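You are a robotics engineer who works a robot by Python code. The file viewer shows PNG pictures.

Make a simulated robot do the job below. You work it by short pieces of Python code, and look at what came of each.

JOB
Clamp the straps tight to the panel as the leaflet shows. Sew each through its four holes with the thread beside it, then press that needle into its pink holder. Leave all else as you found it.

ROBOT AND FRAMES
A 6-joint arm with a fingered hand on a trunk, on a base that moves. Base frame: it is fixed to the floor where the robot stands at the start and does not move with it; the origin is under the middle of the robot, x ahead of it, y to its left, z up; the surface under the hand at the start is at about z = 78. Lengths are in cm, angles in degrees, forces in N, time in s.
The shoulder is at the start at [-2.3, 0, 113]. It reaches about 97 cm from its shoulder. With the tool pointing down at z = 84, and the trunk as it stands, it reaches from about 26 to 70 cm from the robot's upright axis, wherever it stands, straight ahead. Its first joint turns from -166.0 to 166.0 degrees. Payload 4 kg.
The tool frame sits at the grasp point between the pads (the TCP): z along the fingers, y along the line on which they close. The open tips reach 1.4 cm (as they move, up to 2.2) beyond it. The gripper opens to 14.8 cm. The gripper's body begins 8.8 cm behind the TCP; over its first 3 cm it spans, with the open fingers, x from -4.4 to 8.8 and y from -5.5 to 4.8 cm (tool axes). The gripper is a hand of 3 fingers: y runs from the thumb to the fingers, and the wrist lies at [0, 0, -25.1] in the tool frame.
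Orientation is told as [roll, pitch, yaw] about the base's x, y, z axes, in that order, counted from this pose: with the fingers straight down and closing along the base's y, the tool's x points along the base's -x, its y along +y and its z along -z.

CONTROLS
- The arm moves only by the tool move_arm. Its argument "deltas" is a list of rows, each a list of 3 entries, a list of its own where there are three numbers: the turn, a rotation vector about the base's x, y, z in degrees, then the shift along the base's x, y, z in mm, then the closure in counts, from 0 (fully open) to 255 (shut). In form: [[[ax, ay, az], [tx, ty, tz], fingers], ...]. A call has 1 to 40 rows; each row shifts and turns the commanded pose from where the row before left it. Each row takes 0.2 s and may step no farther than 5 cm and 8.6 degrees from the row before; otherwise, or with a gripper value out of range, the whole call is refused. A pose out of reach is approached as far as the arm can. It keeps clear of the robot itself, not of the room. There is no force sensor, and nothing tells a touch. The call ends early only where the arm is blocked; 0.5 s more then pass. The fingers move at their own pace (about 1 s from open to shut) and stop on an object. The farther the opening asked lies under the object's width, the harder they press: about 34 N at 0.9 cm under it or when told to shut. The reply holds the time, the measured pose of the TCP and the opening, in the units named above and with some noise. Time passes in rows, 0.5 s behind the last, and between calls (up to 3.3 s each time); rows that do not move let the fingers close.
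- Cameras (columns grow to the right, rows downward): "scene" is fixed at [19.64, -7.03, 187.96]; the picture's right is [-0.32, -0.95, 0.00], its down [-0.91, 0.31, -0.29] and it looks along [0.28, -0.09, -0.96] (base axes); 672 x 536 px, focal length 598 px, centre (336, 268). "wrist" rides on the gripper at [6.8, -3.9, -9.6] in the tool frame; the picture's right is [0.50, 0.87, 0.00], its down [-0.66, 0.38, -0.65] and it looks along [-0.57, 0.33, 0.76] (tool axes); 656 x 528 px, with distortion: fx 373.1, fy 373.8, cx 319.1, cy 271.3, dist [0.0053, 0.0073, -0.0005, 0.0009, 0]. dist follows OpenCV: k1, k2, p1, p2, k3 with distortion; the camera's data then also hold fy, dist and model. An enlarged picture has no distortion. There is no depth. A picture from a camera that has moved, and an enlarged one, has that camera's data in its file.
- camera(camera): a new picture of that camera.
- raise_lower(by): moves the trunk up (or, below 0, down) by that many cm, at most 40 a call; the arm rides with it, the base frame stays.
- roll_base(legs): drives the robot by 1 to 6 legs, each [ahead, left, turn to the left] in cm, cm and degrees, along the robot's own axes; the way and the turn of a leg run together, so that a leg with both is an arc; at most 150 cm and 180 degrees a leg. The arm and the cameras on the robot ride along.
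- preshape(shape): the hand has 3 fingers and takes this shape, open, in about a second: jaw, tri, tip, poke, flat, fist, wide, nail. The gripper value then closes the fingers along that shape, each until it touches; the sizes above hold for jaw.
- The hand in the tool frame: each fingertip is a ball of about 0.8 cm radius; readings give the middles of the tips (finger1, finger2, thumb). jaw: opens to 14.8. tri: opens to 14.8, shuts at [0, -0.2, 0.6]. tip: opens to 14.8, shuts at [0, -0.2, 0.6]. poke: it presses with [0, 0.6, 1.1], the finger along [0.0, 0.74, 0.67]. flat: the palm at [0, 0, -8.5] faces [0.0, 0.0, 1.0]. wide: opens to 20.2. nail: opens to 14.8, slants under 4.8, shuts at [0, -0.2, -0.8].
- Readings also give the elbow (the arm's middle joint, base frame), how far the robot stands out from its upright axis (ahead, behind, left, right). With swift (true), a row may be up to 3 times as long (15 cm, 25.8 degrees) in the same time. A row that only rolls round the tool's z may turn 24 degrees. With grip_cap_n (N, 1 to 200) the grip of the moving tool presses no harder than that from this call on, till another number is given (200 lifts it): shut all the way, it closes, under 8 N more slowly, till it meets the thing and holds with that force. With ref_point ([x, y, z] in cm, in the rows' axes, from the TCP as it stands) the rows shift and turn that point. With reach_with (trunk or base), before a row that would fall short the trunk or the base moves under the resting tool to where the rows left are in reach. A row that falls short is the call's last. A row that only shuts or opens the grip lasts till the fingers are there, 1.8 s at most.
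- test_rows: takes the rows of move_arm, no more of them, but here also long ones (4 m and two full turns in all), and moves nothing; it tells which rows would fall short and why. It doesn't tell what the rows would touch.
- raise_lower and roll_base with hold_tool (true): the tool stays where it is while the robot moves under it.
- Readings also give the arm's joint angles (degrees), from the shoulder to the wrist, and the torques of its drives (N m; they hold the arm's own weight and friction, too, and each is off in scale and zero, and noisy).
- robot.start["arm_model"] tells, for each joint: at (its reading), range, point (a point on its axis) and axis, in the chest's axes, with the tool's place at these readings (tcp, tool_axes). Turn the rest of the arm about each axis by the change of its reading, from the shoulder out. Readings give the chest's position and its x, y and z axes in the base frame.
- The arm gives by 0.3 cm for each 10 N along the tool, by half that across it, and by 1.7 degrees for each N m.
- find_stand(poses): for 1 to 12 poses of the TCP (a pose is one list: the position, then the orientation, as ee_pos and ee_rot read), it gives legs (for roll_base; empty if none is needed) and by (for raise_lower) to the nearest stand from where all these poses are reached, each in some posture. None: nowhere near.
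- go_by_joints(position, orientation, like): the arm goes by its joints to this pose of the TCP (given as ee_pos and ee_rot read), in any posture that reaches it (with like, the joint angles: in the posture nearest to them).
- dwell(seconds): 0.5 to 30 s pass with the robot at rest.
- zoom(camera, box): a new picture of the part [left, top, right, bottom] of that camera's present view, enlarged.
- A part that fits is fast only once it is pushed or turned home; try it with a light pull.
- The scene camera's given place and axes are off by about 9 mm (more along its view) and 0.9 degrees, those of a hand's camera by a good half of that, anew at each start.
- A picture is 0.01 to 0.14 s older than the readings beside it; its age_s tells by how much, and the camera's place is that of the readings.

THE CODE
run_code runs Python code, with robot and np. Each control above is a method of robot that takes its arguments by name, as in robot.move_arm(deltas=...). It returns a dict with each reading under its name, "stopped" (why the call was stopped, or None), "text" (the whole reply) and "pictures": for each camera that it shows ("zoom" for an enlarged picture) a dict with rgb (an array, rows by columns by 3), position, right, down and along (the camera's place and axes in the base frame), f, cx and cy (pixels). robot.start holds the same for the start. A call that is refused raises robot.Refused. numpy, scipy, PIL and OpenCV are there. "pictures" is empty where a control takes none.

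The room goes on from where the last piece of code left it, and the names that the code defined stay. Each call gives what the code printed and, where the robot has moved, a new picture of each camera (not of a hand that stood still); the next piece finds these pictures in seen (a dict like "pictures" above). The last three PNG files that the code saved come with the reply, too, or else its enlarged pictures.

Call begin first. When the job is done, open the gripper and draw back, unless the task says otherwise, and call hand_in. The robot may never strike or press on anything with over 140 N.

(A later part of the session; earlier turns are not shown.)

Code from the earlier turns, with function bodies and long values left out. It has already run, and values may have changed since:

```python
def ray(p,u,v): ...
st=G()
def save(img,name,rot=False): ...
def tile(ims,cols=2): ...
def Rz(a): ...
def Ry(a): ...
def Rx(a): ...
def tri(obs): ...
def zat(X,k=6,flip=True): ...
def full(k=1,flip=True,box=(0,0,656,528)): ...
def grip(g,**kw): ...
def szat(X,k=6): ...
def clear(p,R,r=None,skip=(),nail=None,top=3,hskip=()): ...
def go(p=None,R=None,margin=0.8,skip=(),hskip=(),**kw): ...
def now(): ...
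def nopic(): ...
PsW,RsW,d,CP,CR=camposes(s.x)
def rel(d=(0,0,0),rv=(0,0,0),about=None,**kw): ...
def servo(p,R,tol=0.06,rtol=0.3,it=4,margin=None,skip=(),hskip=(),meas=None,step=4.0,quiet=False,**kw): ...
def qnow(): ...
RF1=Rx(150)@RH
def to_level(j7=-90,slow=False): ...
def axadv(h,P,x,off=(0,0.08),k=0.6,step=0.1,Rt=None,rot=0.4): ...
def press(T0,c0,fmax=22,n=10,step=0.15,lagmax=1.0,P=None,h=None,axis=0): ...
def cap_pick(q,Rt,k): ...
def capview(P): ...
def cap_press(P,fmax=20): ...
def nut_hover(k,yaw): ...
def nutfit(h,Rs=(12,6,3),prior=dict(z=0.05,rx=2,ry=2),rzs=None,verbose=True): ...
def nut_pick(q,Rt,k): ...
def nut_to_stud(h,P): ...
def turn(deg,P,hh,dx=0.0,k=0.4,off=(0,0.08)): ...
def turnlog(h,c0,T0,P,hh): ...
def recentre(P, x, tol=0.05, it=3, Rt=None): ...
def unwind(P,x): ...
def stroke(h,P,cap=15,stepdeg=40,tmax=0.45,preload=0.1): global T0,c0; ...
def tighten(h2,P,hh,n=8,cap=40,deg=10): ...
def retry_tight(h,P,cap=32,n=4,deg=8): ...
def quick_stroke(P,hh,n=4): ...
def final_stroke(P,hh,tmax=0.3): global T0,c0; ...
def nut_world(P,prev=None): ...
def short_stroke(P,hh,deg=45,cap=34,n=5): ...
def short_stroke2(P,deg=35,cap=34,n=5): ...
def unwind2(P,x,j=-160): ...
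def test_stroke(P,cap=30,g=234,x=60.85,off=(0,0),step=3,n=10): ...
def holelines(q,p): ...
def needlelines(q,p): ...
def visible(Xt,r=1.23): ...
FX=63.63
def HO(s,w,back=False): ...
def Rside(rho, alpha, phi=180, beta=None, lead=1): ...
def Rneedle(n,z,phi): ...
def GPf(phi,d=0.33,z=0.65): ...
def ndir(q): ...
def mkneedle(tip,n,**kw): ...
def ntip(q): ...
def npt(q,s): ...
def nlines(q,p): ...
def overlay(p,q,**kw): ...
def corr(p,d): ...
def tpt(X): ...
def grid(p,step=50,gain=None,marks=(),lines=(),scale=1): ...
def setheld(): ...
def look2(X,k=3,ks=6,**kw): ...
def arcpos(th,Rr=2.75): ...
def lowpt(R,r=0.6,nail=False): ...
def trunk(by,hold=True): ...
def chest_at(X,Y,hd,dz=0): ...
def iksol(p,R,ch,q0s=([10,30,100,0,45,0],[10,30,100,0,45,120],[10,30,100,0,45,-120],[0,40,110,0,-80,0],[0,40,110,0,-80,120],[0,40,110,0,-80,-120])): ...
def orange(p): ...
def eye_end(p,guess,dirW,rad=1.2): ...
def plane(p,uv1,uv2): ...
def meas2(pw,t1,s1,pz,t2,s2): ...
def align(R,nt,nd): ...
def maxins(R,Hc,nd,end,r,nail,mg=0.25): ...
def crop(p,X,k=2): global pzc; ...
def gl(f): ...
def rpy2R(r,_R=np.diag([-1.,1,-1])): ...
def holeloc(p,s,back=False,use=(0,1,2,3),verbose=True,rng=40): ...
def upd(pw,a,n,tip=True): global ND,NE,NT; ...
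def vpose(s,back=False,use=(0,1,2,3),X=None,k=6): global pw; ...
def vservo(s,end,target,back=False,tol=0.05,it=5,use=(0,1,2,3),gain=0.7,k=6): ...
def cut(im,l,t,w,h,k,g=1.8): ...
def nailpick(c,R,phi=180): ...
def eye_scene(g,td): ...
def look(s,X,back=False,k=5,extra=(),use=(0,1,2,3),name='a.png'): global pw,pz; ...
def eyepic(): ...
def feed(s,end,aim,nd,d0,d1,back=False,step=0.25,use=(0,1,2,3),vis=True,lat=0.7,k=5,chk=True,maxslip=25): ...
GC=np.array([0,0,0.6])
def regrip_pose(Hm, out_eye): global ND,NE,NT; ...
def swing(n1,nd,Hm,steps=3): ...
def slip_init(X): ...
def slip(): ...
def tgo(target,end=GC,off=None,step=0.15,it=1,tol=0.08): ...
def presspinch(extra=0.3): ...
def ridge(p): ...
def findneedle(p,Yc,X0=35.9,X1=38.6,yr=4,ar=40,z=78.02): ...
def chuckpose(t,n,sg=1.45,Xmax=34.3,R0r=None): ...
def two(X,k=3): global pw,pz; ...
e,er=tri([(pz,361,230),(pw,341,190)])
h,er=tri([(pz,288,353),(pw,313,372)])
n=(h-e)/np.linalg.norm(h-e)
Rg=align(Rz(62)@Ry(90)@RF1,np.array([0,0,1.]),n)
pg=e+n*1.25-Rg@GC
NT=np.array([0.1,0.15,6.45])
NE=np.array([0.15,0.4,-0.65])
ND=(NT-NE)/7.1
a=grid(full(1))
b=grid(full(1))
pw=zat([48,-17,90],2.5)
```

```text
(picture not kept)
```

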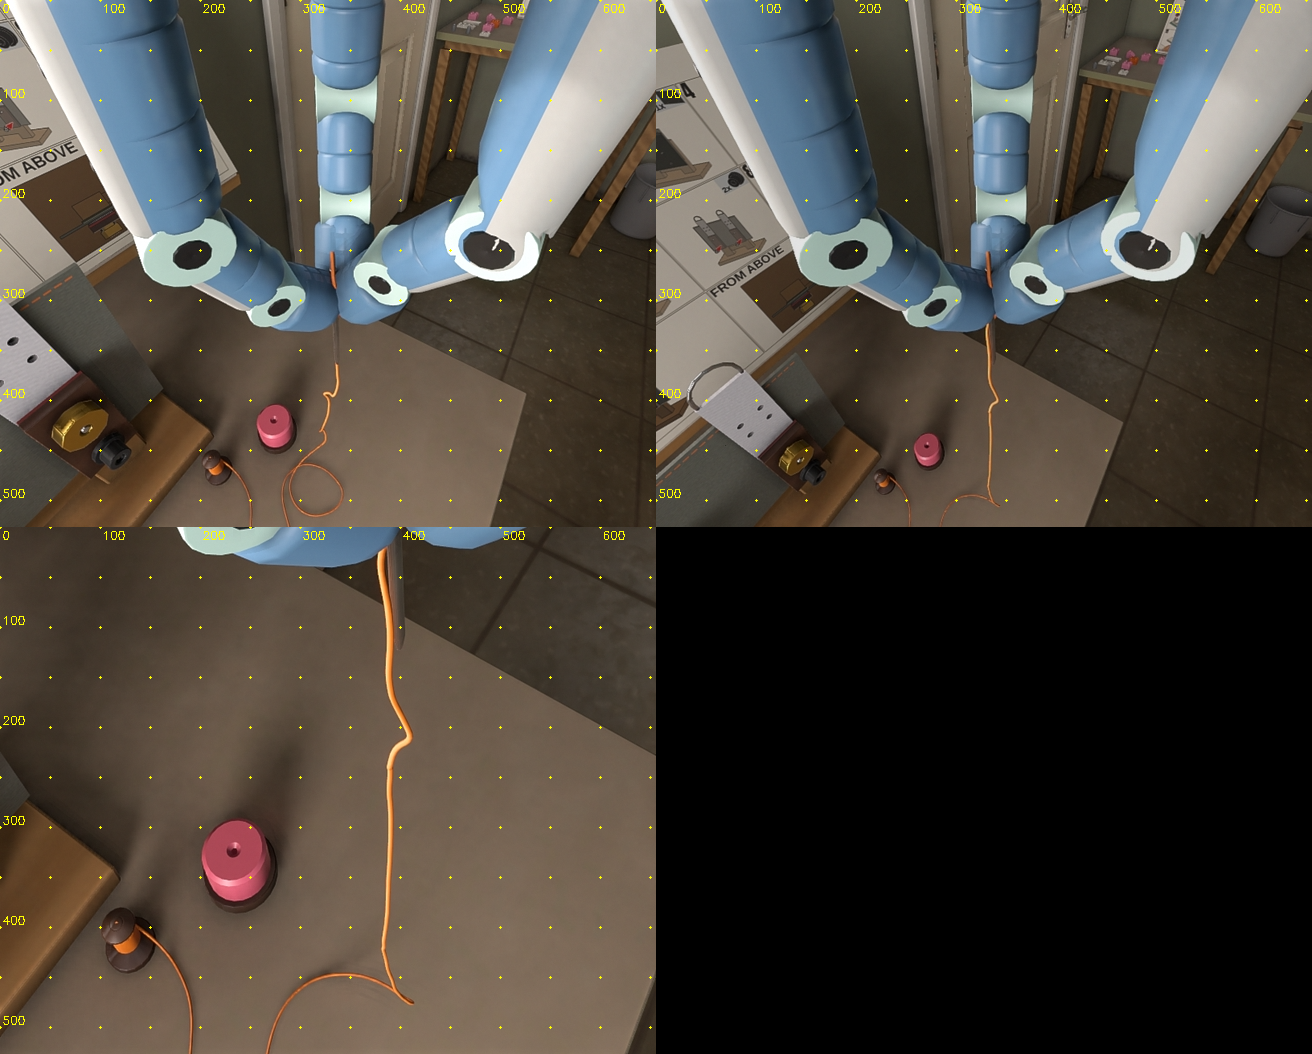

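```python
go([46,-14,110],quiet=True,step=1.5); go([44,-14,104],quiet=True,step=1.5)
to_level(0,slow=True)
print(st.tips.tolist())
RL0=Rx(-60)@RF1; print(RL0.round(2),(RL0@CP).round(1))
go([50,-12,98],RL0,quiet=True,step=1.5); go([54.5,-10.2,97.6],RL0,quiet=True,step=1.0); now(); print(qnow())
look('R',tpt([0,0,5.5]),k=3.5)
```

```text
t 5059.4 W [ 36.07 -17.65 100.96] [ 15.4   1.  -91.6] w 0.0 J [0, 5, 119, 0, 32, 4]
t 5063.6 W [ 47.5  -16.69  99.83] [ 83.9  -0.3 -87.7] w 0.0 J [0, 32, 135, 0, -79, 0]
[[0.71, 0.52, 0.66], [-0.71, 0.3, 0.7], [-0.01, -0.42, 0.77]]
[[ 0.  0.  1.]
 [ 1. -0.  0.]
 [ 0.  1.  0.]] [-9.2  6.6 -3.4]
[ -9.7  42.6 118.4  12.2 -79.9  -3.6]
holeloc [-0.045 -0.041 -0.007] score 0.096 (-2, 3)
at 5068 s; pictures: scene, wrist, z.png, a.png
```

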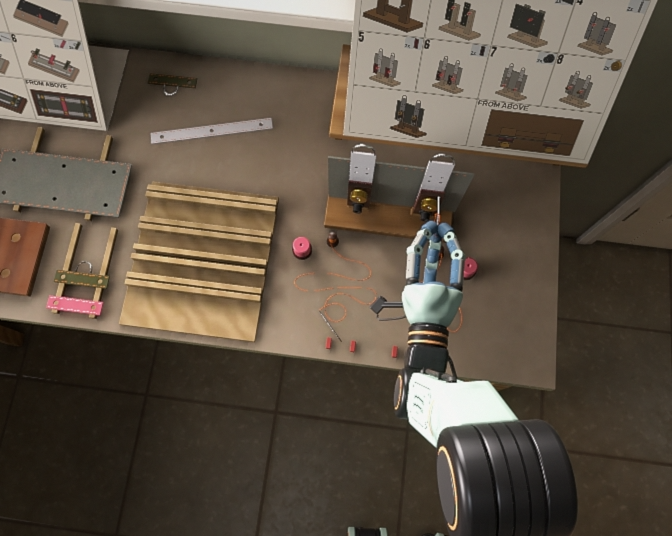

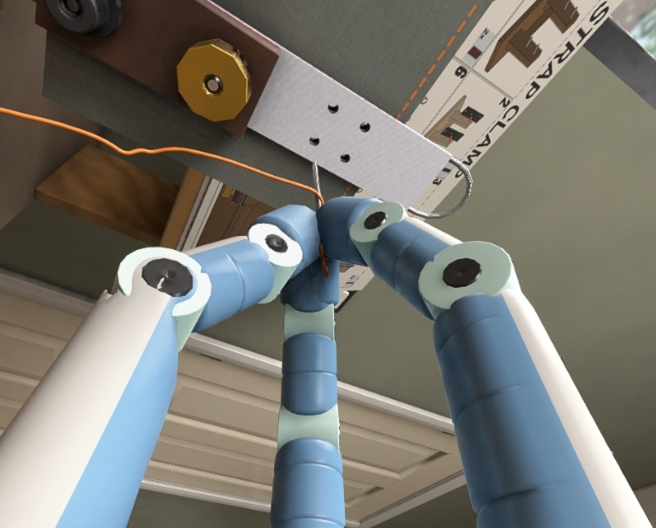

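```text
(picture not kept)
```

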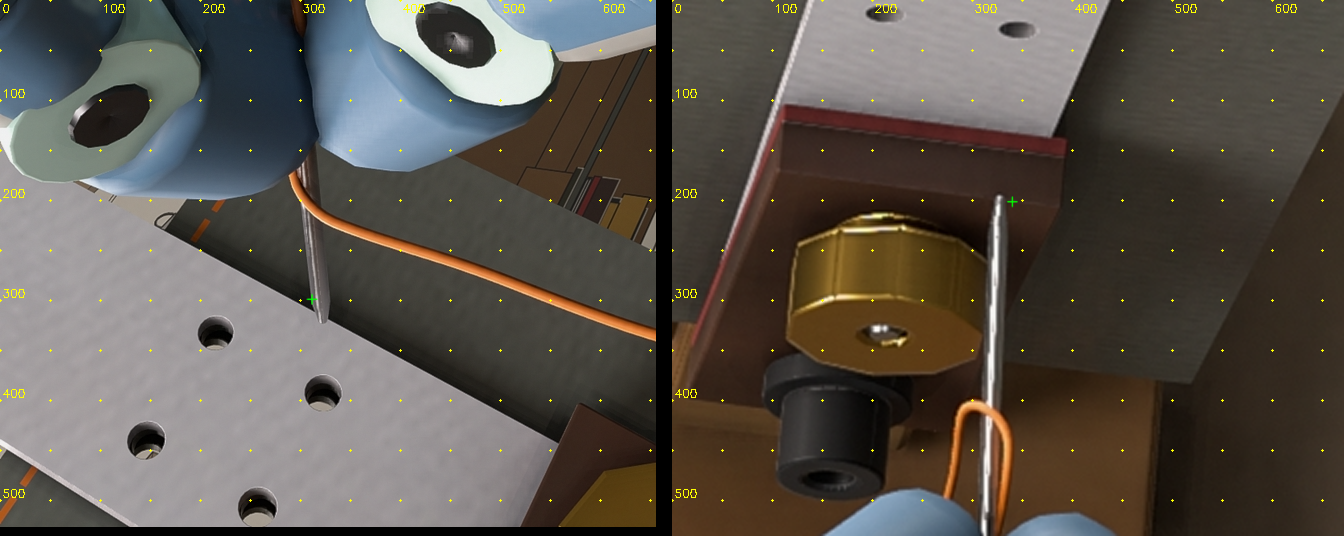

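```python
a,n=meas2(pw,(323,322),(309,160),pzc,(327,196),(315,520)); upd(pw,a,n); print(NT,NE,ND)
nd=np.array([1.,0,0]); aim=HO('R','LO')+[0,0.05,0]
RI=align(Rx(-100)@RF1,ND,nd); print((RI@CP).round(1), maxins(RI,aim,nd,NT,0.8,False,mg=0.1))
go(aim-nd*1.5-RI@NT,RI,quiet=True,step=0.7,astep=3,margin=0.5); servo(aim-nd*1.0-RI@NT,RI,tol=0.08,it=3,step=0.3)
look('R',tpt([0,0,5.5]),k=4.5,extra=[aim]);
```

```text
end [ 61.174 -10.107  97.529] [0.005, 0.005] dir [ 0.996  0.033 -0.088] | tool [ 0.24 -0.1   6.61] [ 0.035 -0.086  0.996]
[ 0.239 -0.096  6.611] [-0.008  0.515 -0.458] [ 0.035 -0.086  0.996]
[-8.6  2.6 -7.7] (np.float64(4.9), ('SR', 'thtip'))
servo 3 at [ 56.08 -10.43  97.35] err [-0.05 -0.   -0.18] [ 0.1  -0.29  0.08] w 0.0
holeloc [-0.007 -0.014 -0.113] score 0.100 (-6, -9)
at 5080 s; pictures: scene, wrist, z.png, a.png
```

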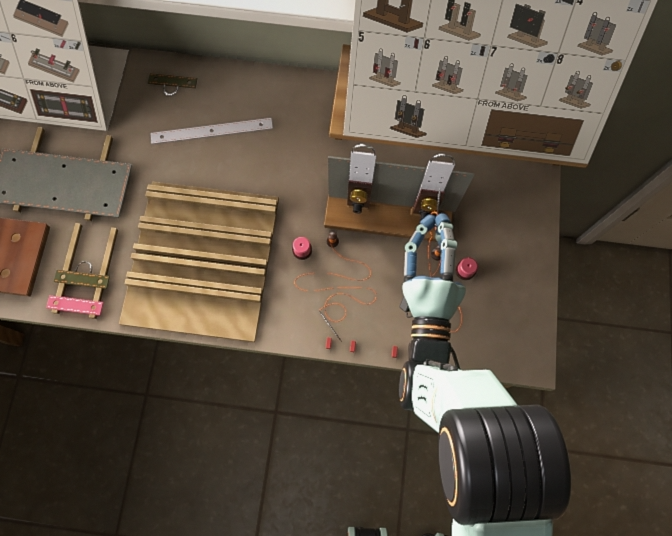

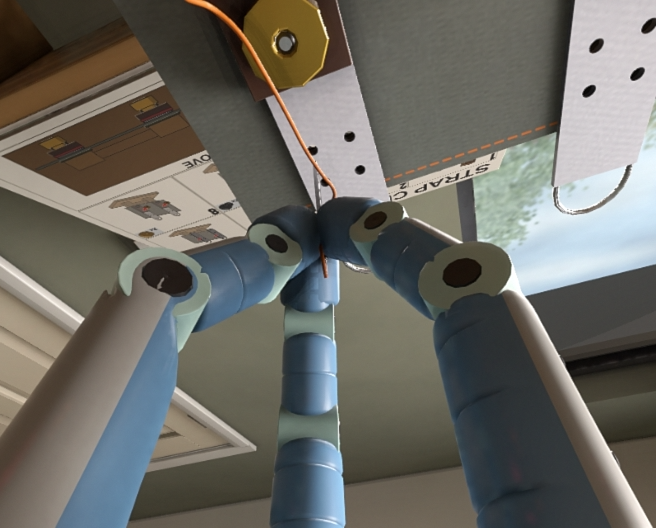

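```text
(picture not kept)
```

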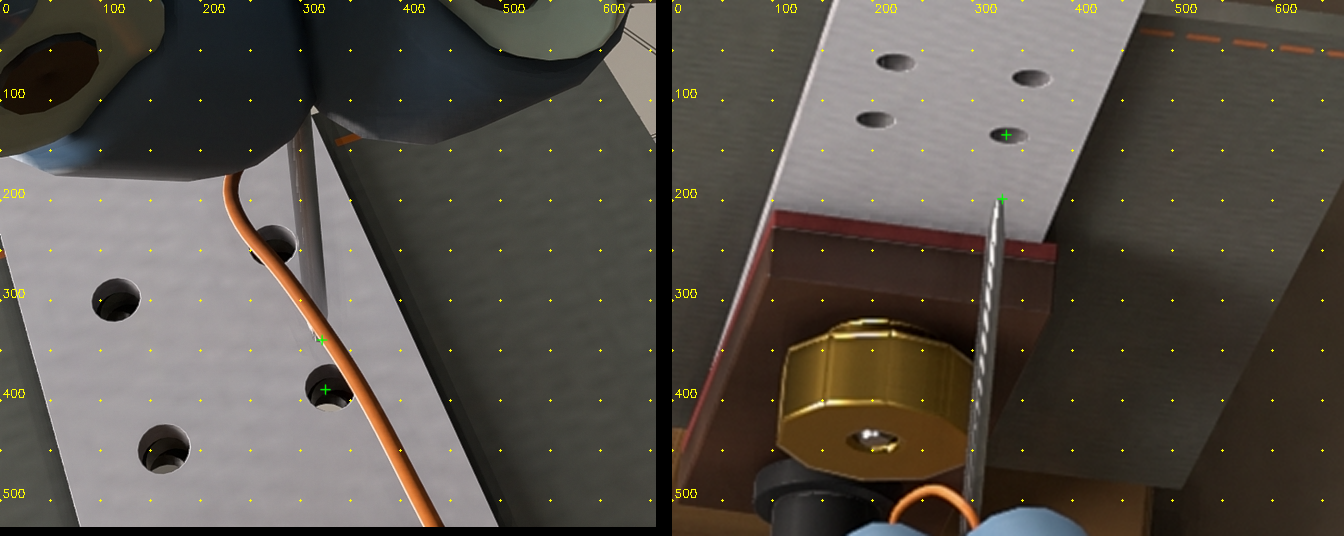

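```python
vservo('R',NT,aim-nd*0.35)
im0=slip_init(NE+ND*0.15)
feed('R',NT,aim,nd,-0.35,1.4,step=0.25)
im=look('R',tpt([0,0,4.5]),k=4.5,extra=[aim]); save(tile([im0,slip.im]),'b.png')
```

```text
vservo 3 left [-0.009  0.033 -0.036] corr [ 0.03  0.02 -0.01]
d -0.10 [-0.14 -0.   -0.07] [ 0.04  0.03 -0.02] (0, 0, 1.0) [0.71, 0.52, -0.71, 0.3, -0.01, -0.42]
d 0.15 [ 0.08  0.02 -0.05] [0.02 0.01 0.01] (0, 0, 1.0) [0.71, 0.52, -0.71, 0.3, -0.01, -0.42]
d 0.40 [ 0.56 -0.01 -0.03] [0.02 0.   0.  ] (0, 0, 0.99) [0.71, 0.52, -0.71, 0.3, -0.01, -0.42]
d 0.65 [ 0.66 -0.   -0.03] [-0.08 -0.01  0.07] (0, 0, 0.99) [0.71, 0.52, -0.71, 0.3, -0.01, -0.42]
d 0.90 [ 0.84 -0.09 -0.02] [-0.02 -0.05 -0.01] (0, 0, 0.99) [0.71, 0.52, -0.71, 0.3, -0.01, -0.42]
d 1.15 [ 1.14 -0.05  0.05] [ 0.02 -0.07 -0.01] (-9, -6, 0.91) [0.73, 0.53, -0.63, 0.26, 0.03, -0.29]
d 1.40 [ 1.31 -0.02  0.03] [-0.08  0.03  0.08] (-9, -7, 0.88) [0.73, 0.53, -0.63, 0.26, 0.03, -0.29]
holeloc [-0.057  0.028  0.097] score 0.038 (6, 14)
at 5104 s; pictures: scene, wrist, z.png, a.png, b.png
```

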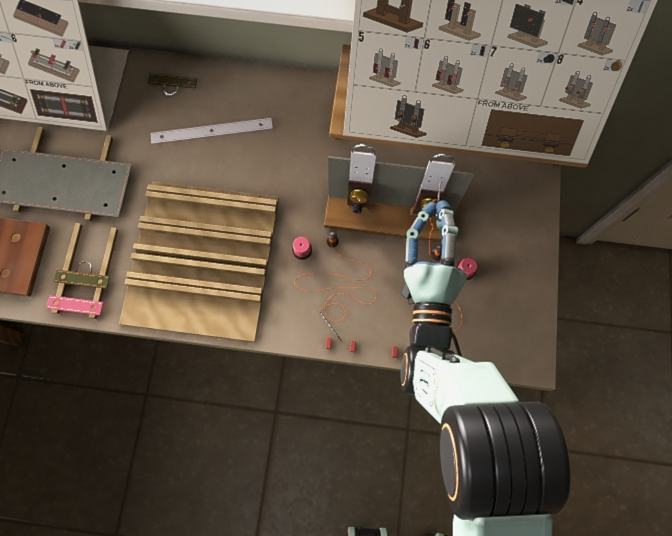

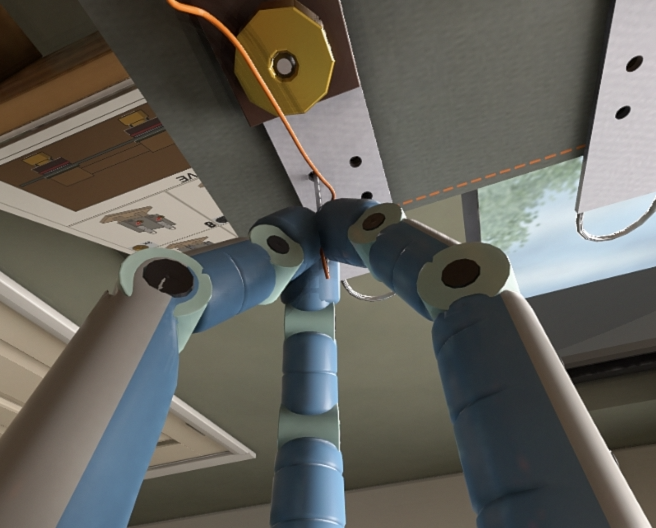

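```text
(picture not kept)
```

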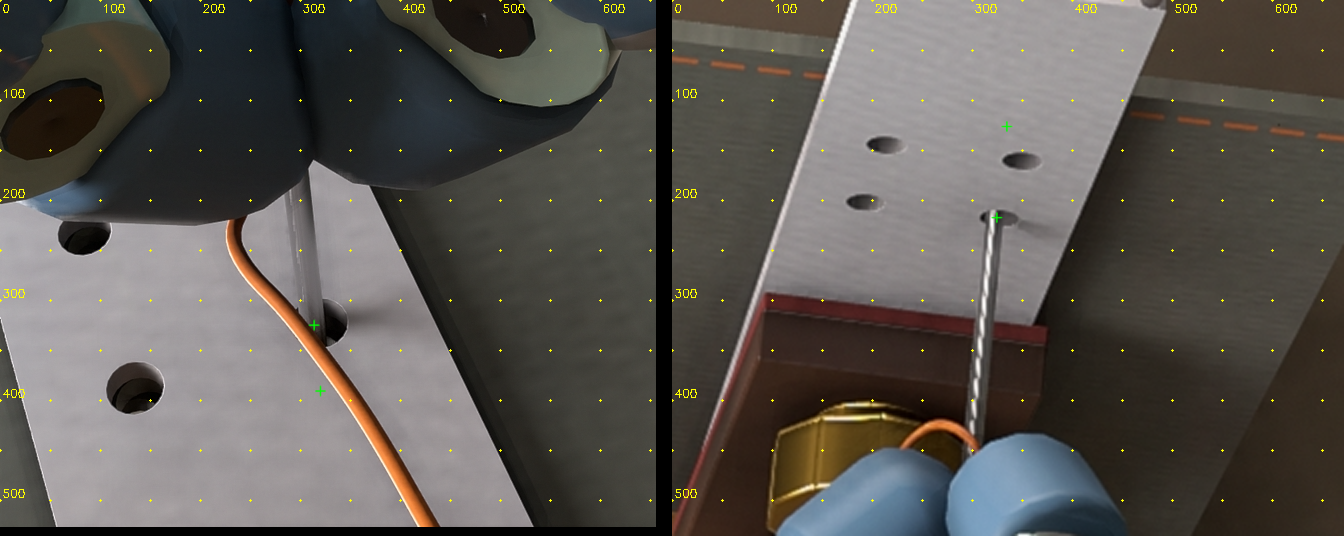

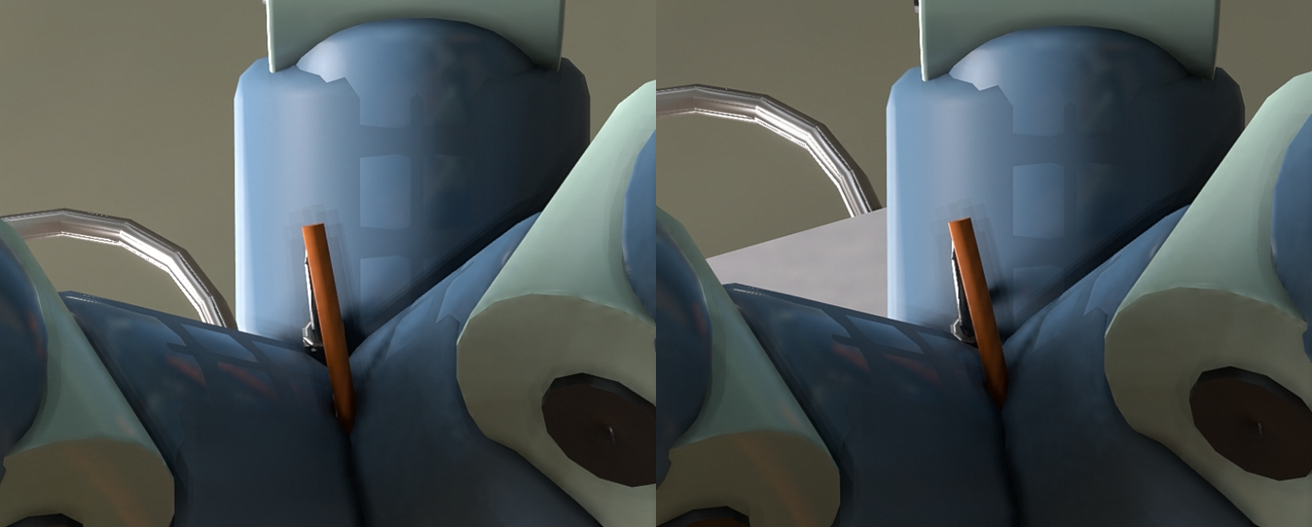

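```python
aim=HO('R','LO')+[0,-0.02,0]; feed.off=np.array([-0.02,0.0,0.03])
im0=slip_init(NE+ND*0.15)
feed('R',NT,aim,nd,1.35,3.5,step=0.35,vis=False,lat=0.5)
now(); pw=zat(tpt([0,0,2.5]),4); pz=crop(szat([64.5,-10,97.5],6),[64.5,-10,97.5],2); mk=[tpt(NT),aim]
nopic(); save(tile([grid(pw,marks=mk),grid(pz,marks=mk),im0,slip.im]),'a.png')
```

```text
d 1.66 [ 1.65 -0.04  0.07] [-0.02  0.    0.03] (-67, 10, 0.45) [0.73, 0.53, -0.64, 0.44, -0.07, -0.35]
slip
at 5110 s; pictures: scene, wrist, z.png, a.png
```

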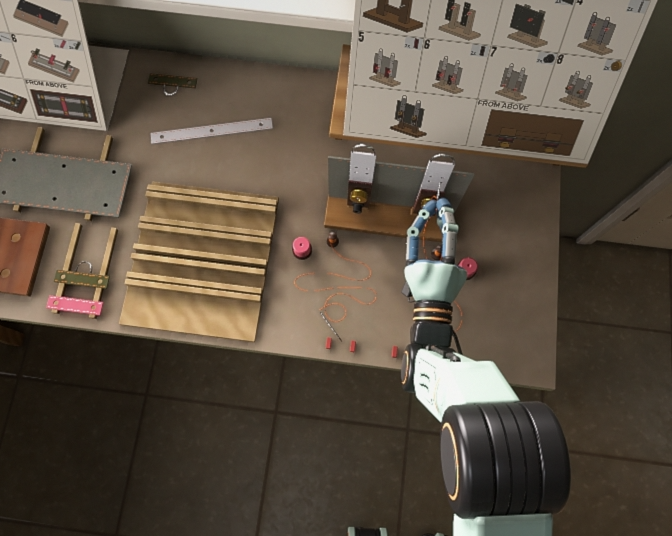

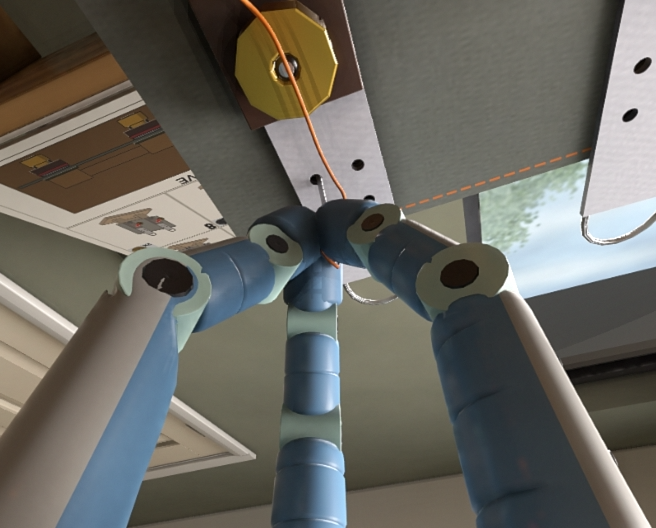

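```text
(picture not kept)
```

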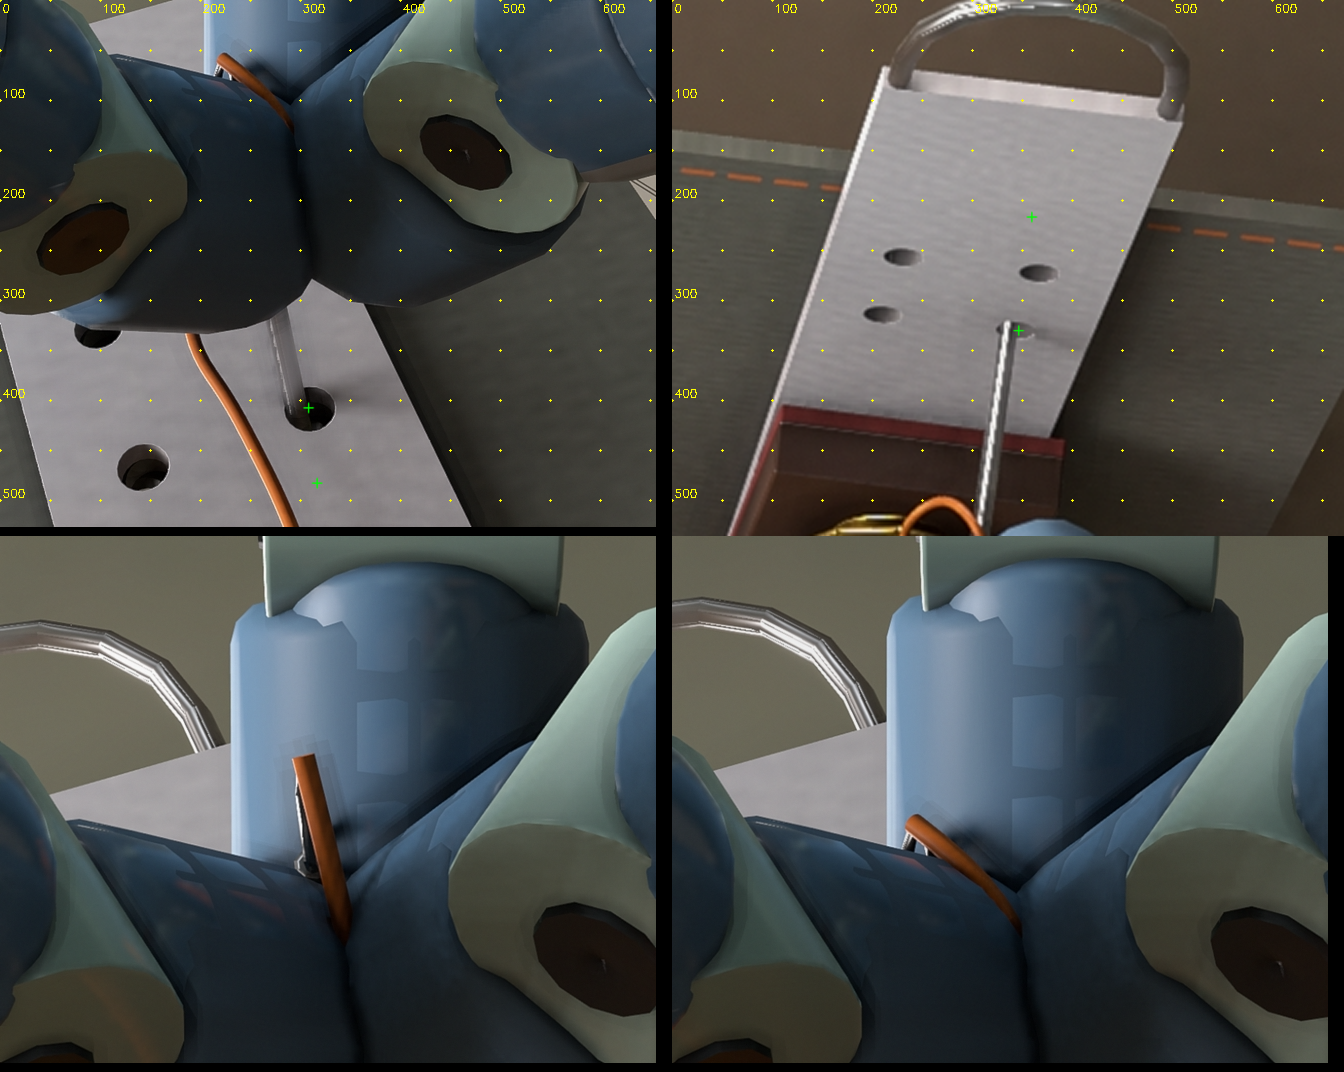

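```python
m1=plane(pw,(292,410),(222,58)); m2=plane(pz,(335,325),(315,520)); n=np.cross(m1,m2); n/=np.linalg.norm(n); n*=np.sign(n[0]); print('dir',n.round(3),np.degrees(np.arccos(abs(m1@m2))))
o,d=ray(pw,222,58); s=((pz['position']-o)@m2)/(d@m2); e=o+d*s; print('eye',e.round(2),'tool',(st.tR.T@(e-st.tp)).round(2),'tip',(e+n*7.1).round(2),'at face',(e+n*(FX-e[0])/n[0]-HO('R','LO')).round(2))
print(st.tp,st.tR.round(2),st.tips.tolist())
X=tpt([0,0.5,0]); pz2=crop(szat(X,6),X,2); nopic(); save(grid(pz2,marks=[e]),'a.png')
```

```text
dir [ 0.991 -0.029 -0.129] 17.289142860240993
eye [58.95 -9.89 98.18] tool [-0.1   1.11  0.34] tip [ 65.98 -10.1   97.27] at face [0.   0.14 0.05]
[ 58.697 -10.543  97.249] [[ 0.03 -0.08  1.  ]
 [ 0.77  0.64  0.03]
 [-0.64  0.76  0.08]] [[0.73, 0.53, 0.7], [-0.64, 0.44, 0.72], [-0.07, -0.35, 0.66]]
at 5113 s; pictures: z.png, a.png
```

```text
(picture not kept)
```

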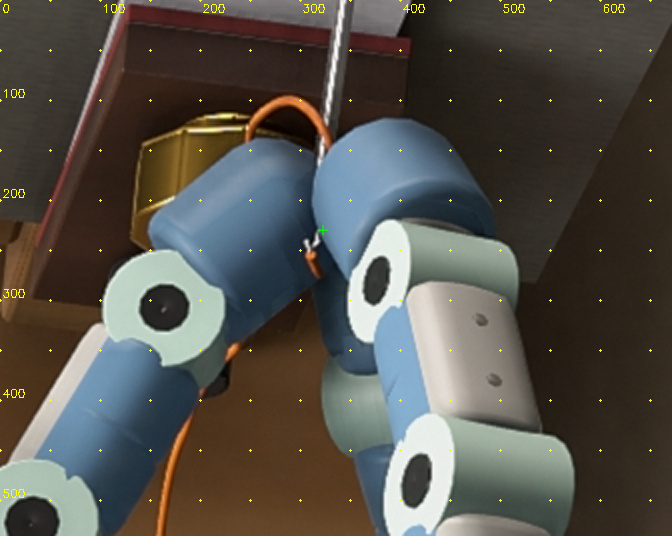

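```python
e,er=tri([(pw,222,57),(pz2,310,253)]); print(e.round(2),er,(st.tR.T@(e-st.tp)).round(2))
hc=HO('R','LO')+[0,0.13,0.03]; n=(hc-e)/np.linalg.norm(hc-e); print(n.round(3),'depth',7.1-np.linalg.norm(hc-e),(st.tR.T@n).round(3))
```

```text
[58.69 -9.81 97.94] [0.026, 0.026] [0.11 1.   0.07]
[ 0.996 -0.047 -0.078] depth 2.139665138823653 [ 0.045 -0.171  0.984]
at 5113 s; pictures: none, as the robot has not moved
```

```python
NE=st.tR.T@(e-st.tp); ND=st.tR.T@n; NT=NE+ND*7.1; st.held=None
aim=HO('R','LO')+[0,0.02,0]; feed.off=np.zeros(3)
im0=slip_init(NE)
tgo(aim+nd*(2.2-7.1),end=NE,step=0.1,it=0); print(slip())
im0=slip_init(NE)
feed('R',NE,aim-nd*7.1,nd,2.2,3.4,step=0.3,vis=False,lat=0.5,maxslip=30)
now(); pw=zat(tpt([0,0.5,1.5]),4); pz=crop(szat([63,-10,97.5],6),[63,-10,97.5],1); mk=[tpt(NE),aim]
nopic(); save(tile([grid(pw,marks=mk),grid(pz,marks=mk),im0,slip.im]),'a.png')
```

```text
at [ 58.68 -10.13  97.45]
(5, 0, 0.89)
d 2.50 [2.46 0.01 0.04] [0. 0. 0.] (0, 0, 0.99) [0.73, 0.53, -0.64, 0.44, -0.07, -0.35]
d 2.80 [ 2.78  0.13 -0.06] [0. 0. 0.] (-2, 0, 0.97) [0.73, 0.53, -0.64, 0.44, -0.07, -0.35]
d 3.10 [3.18 0.02 0.01] [0. 0. 0.] (-6, 0, 0.85) [0.73, 0.53, -0.64, 0.44, -0.07, -0.35]
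d 3.40 [ 3.33  0.02 -0.18] [0. 0. 0.] (-8, -5, 0.89) [0.73, 0.53, -0.64, 0.44, -0.07, -0.35]
at 5127 s; pictures: scene, wrist, z.png, a.png
```

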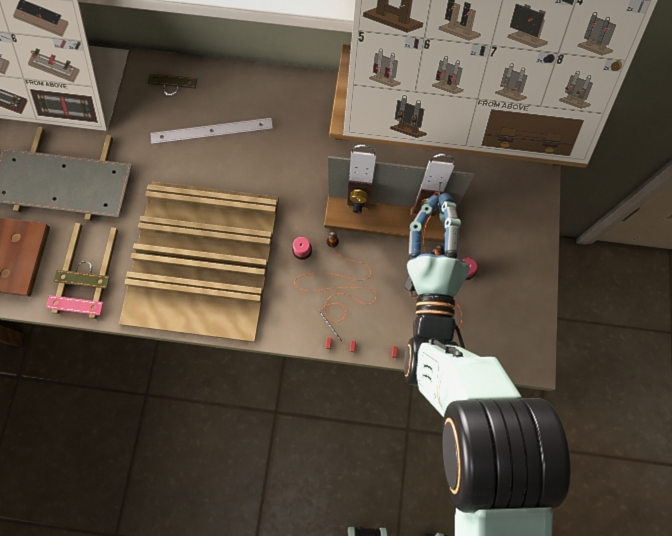

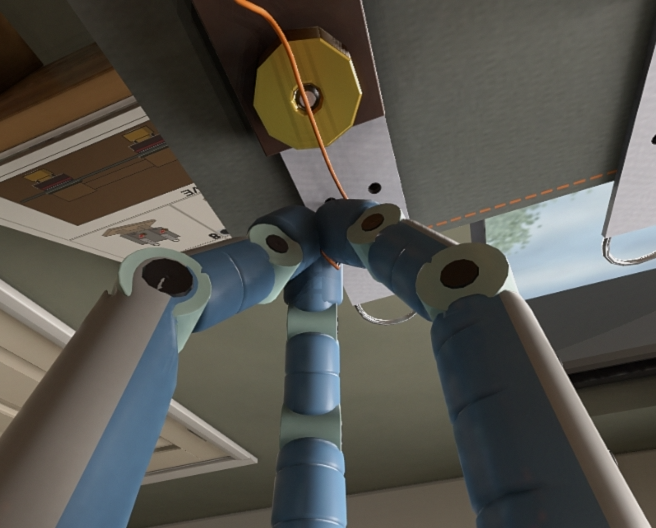

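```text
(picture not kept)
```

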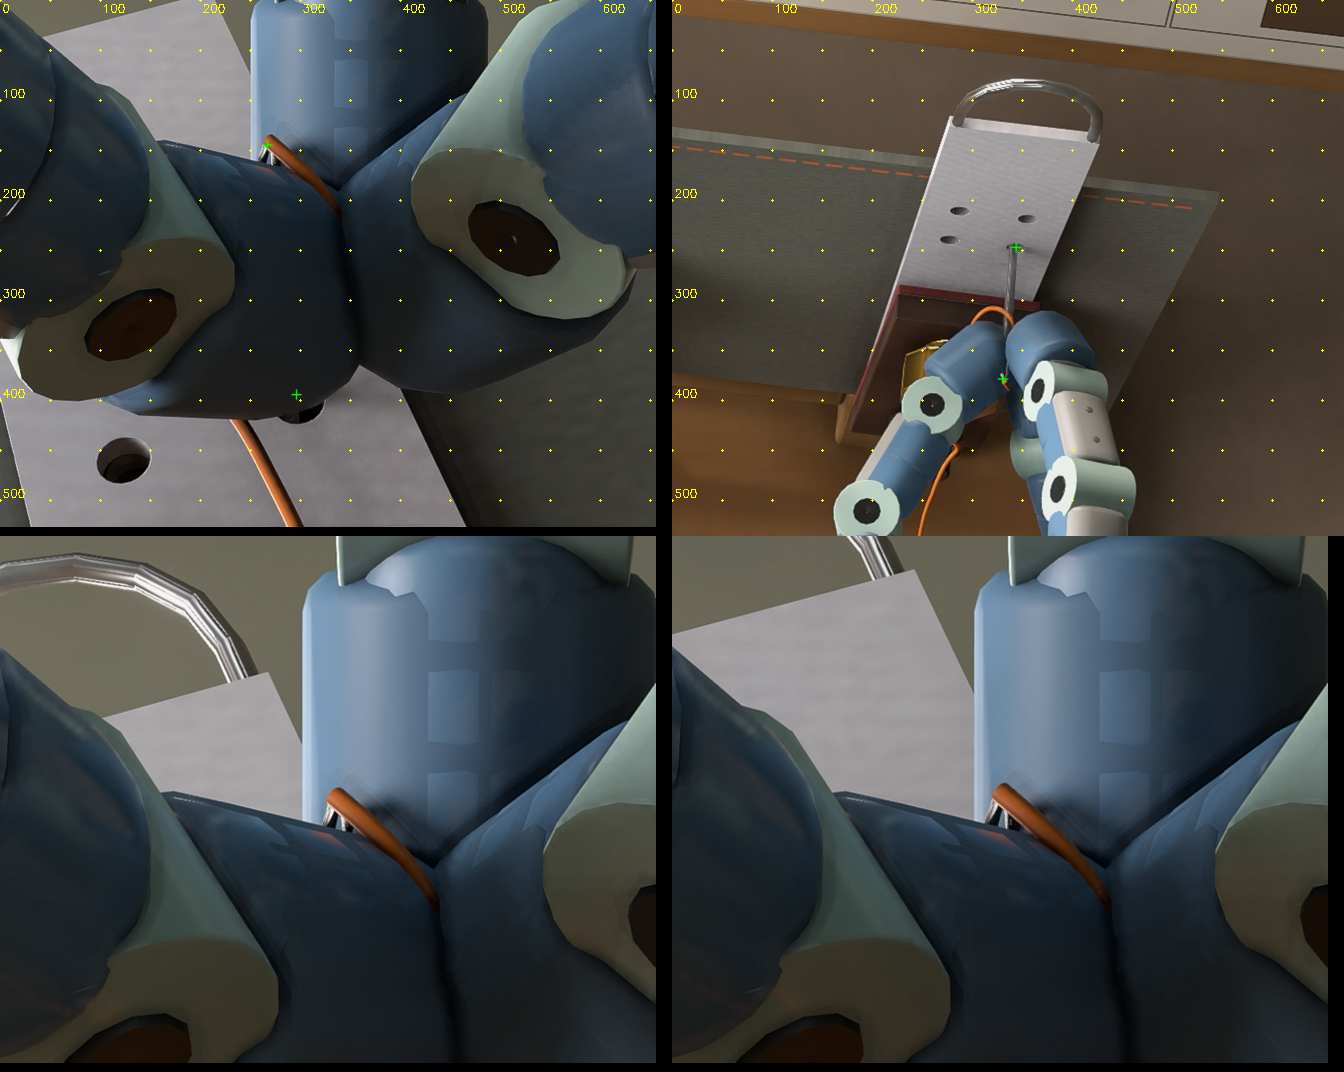

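```python
print(clear(st.tp+[1.75,0,0.15],st.tR,r=0.7,top=5))
feed('R',NE,aim-nd*7.1,nd,3.4,5.1,step=0.3,vis=False,lat=0.5,maxslip=35)
now(); pw=zat(tpt([0,0.5,1.5]),4); pz=crop(szat([65,-10,97.5],6),[65,-10,97.5],2); mk=[tpt(NE),aim,tpt(NE)+nd*7.1]
nopic(); save(tile([grid(pw,marks=mk),grid(pz,marks=mk)]),'a.png')
```

```text
[(0.4, 'SR', 'thtip'), (0.69, 'PJ', 'thtip'), (0.87, 'BR', 'thtip'), (0.99, 'GR', 'thtip'), (1.07, 'nutR', 'th2')]
d 3.68 [ 3.81 -0.11 -0.06] [0. 0. 0.] (-3, -9, 0.83) [0.73, 0.53, -0.64, 0.44, -0.07, -0.35]
d 3.97 [ 3.8  -0.02  0.03] [0. 0. 0.] (-8, -6, 0.87) [0.73, 0.53, -0.64, 0.44, -0.07, -0.35]
d 4.25 [ 4.26 -0.02  0.06] [0. 0. 0.] (-9, -6, 0.85) [0.73, 0.53, -0.64, 0.44, -0.07, -0.35]
d 4.53 [4.62 0.02 0.14] [0. 0. 0.] (-8, -7, 0.84) [0.73, 0.53, -0.64, 0.44, -0.07, -0.35]
d 4.82 [ 4.85  0.   -0.  ] [0. 0. 0.] (-3, -9, 0.83) [0.73, 0.53, -0.64, 0.44, -0.07, -0.35]
d 5.10 [ 5.12 -0.12 -0.01] [0. 0. 0.] (-3, -9, 0.83) [0.73, 0.53, -0.64, 0.44, -0.07, -0.35]
at 5142 s; pictures: scene, wrist, z.png, a.png
```

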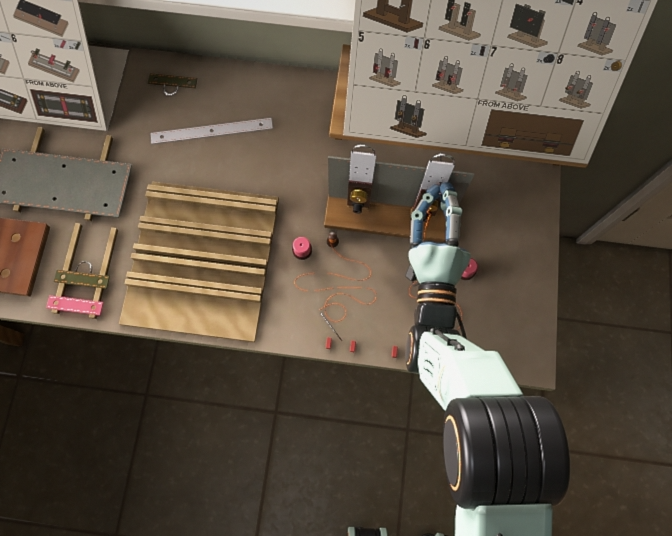

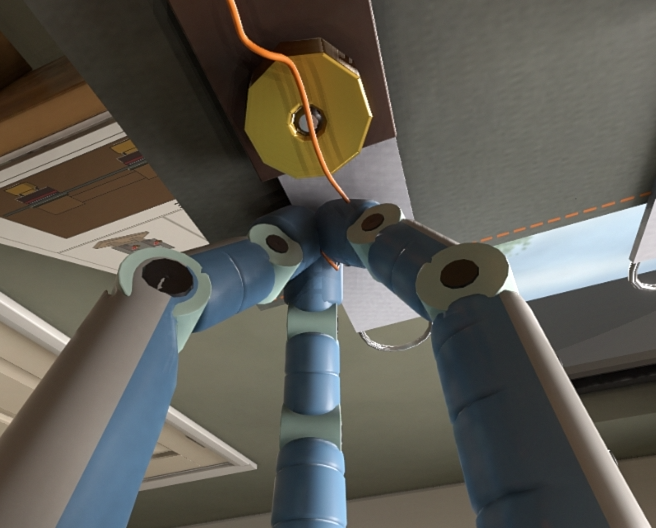

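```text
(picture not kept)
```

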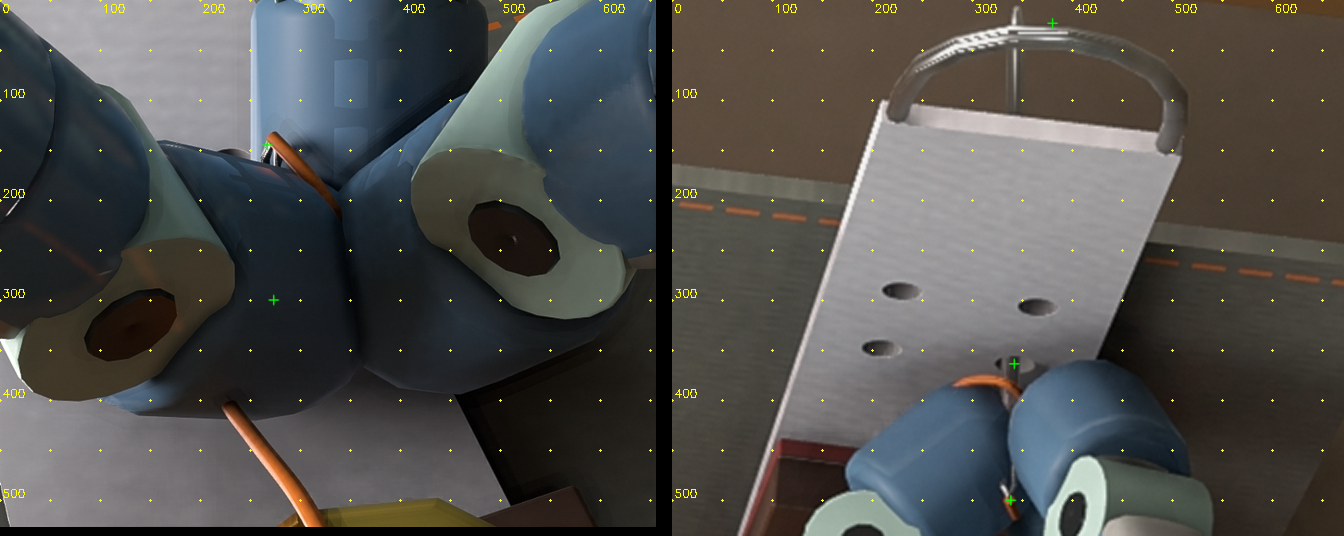

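```python
def both(Xw,Xs,kw=4,ks=2,marks=()):
    global pw,pz
    pw=zat(Xw,kw); pz=szat(Xs,6); pz=crop(pz,Xs,ks) if ks>1 else pz
    return [grid(pw,marks=marks),grid(pz,marks=marks)]
ims=[]
grip(238,grip_cap_n=1.3); ims+=both(tpt([0,0.5,1.5]),[65.3,-10,97.5],4,1)
robot.dwell(seconds=1.5); now(); print(st.tips.tolist()); ims+=both(tpt([0,0.5,1.5]),[65.3,-10,97.5],4,1)
nopic(); save(tile(ims),'a.png')
```

```text
[[1.1, 0.5, 0.64], [-1.19, 0.58, 0.63], [0.01, -1.43, 0.6]]
at 5149 s; pictures: scene, wrist, z.png, a.png
```

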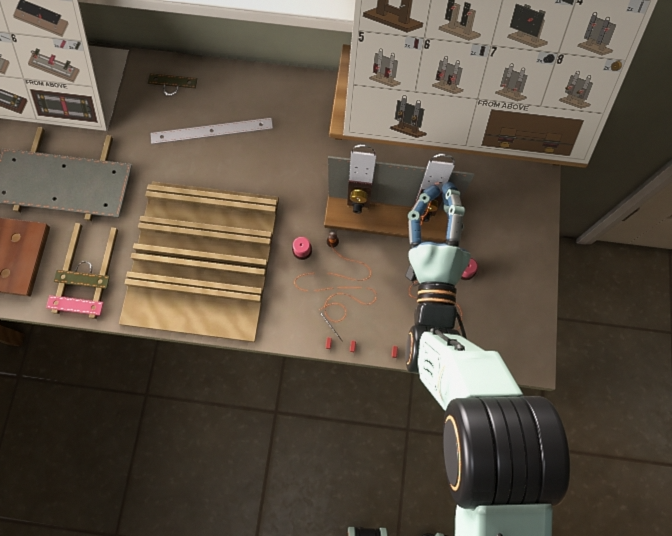

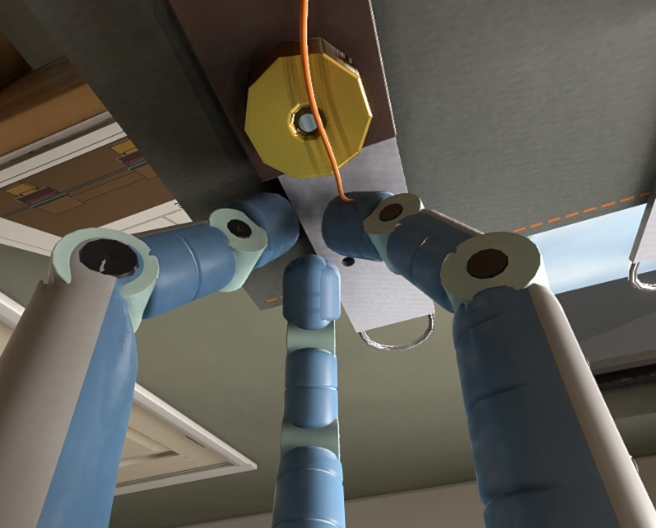

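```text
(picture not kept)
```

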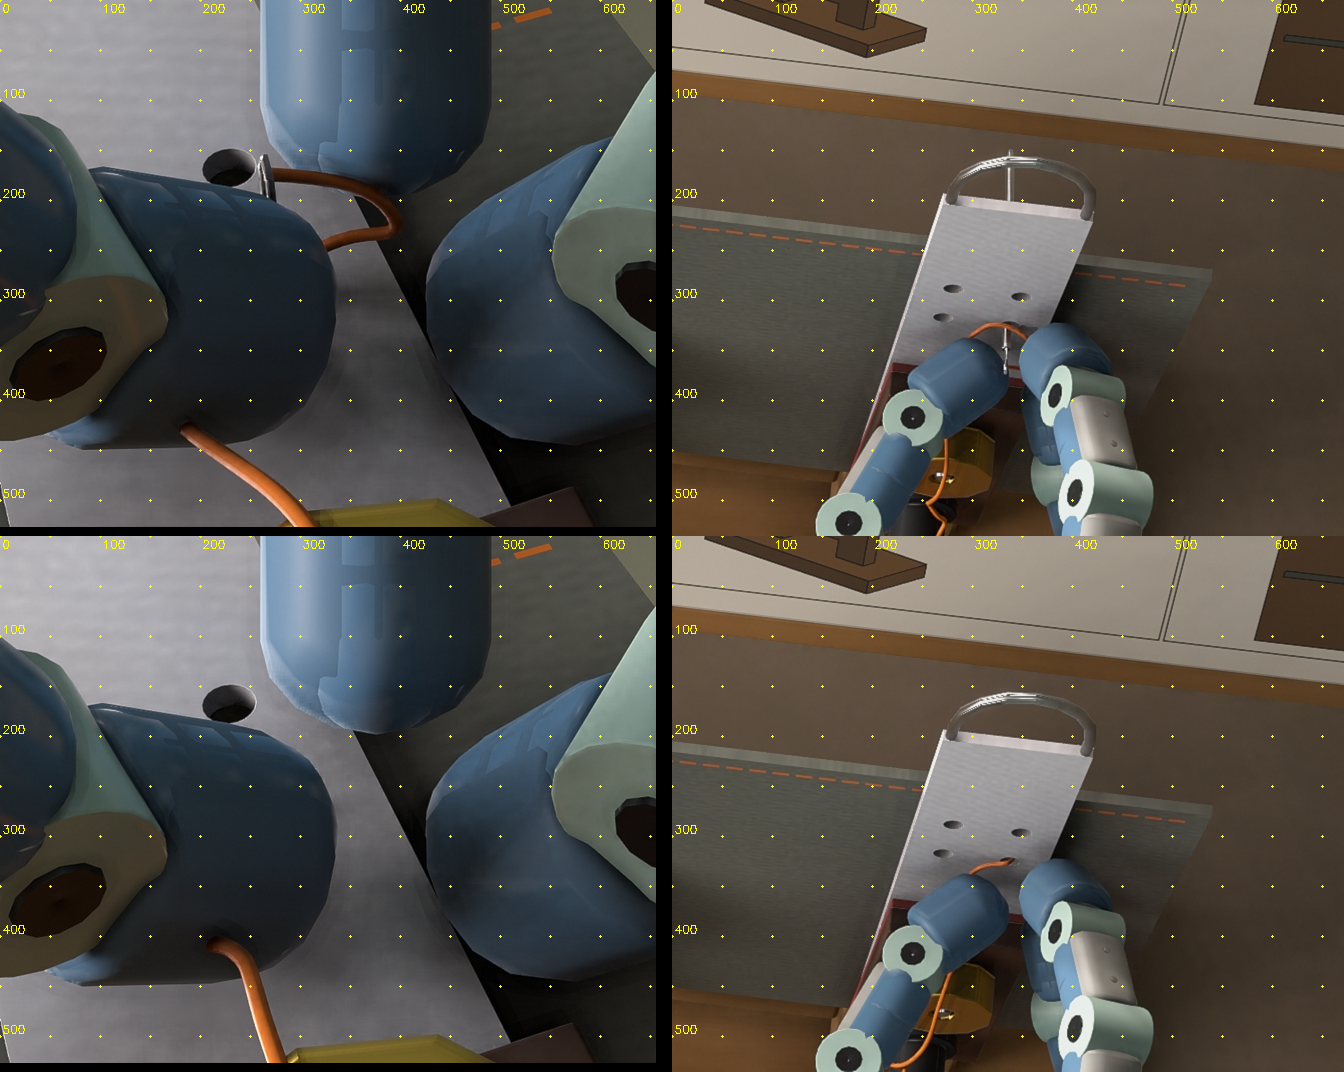

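```python
ims=[]
rel([-0.8,0,0],step=0.2); now(); ims+=both([63,-9.5,96.5],[64,-10,96.5],3,1)
rel([-1.5,-0.3,0],step=0.3); now(); ims+=both([63,-9.5,96.5],[64,-10,96.5],3,1)
nopic(); save(tile(ims),'a.png')
```

```text
at 5157 s; pictures: scene, wrist, z.png, a.png
```

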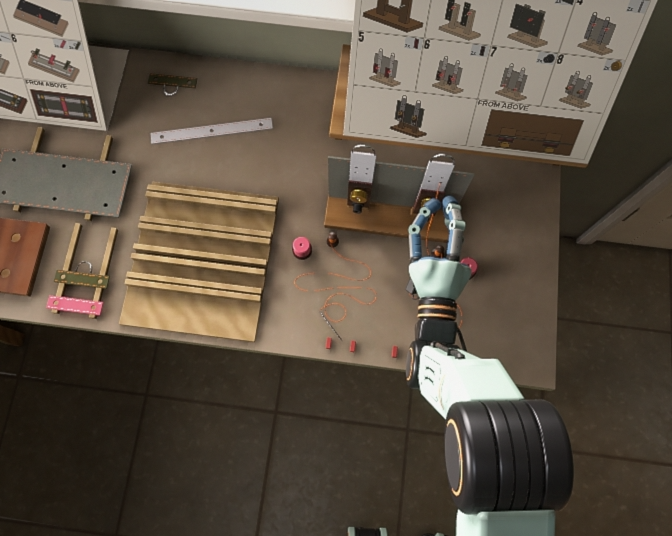

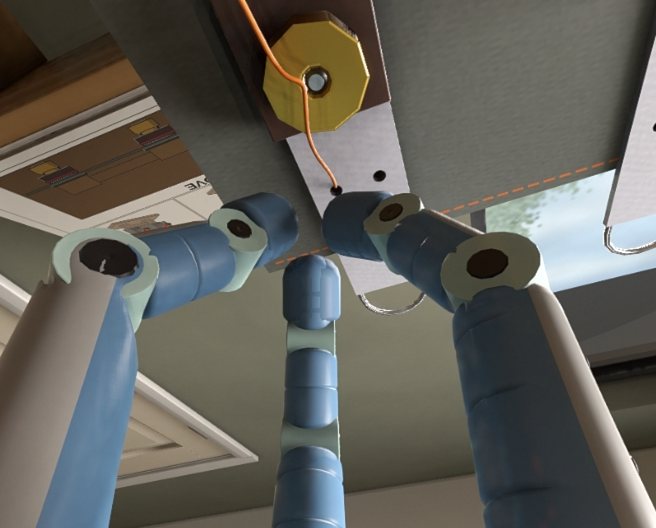

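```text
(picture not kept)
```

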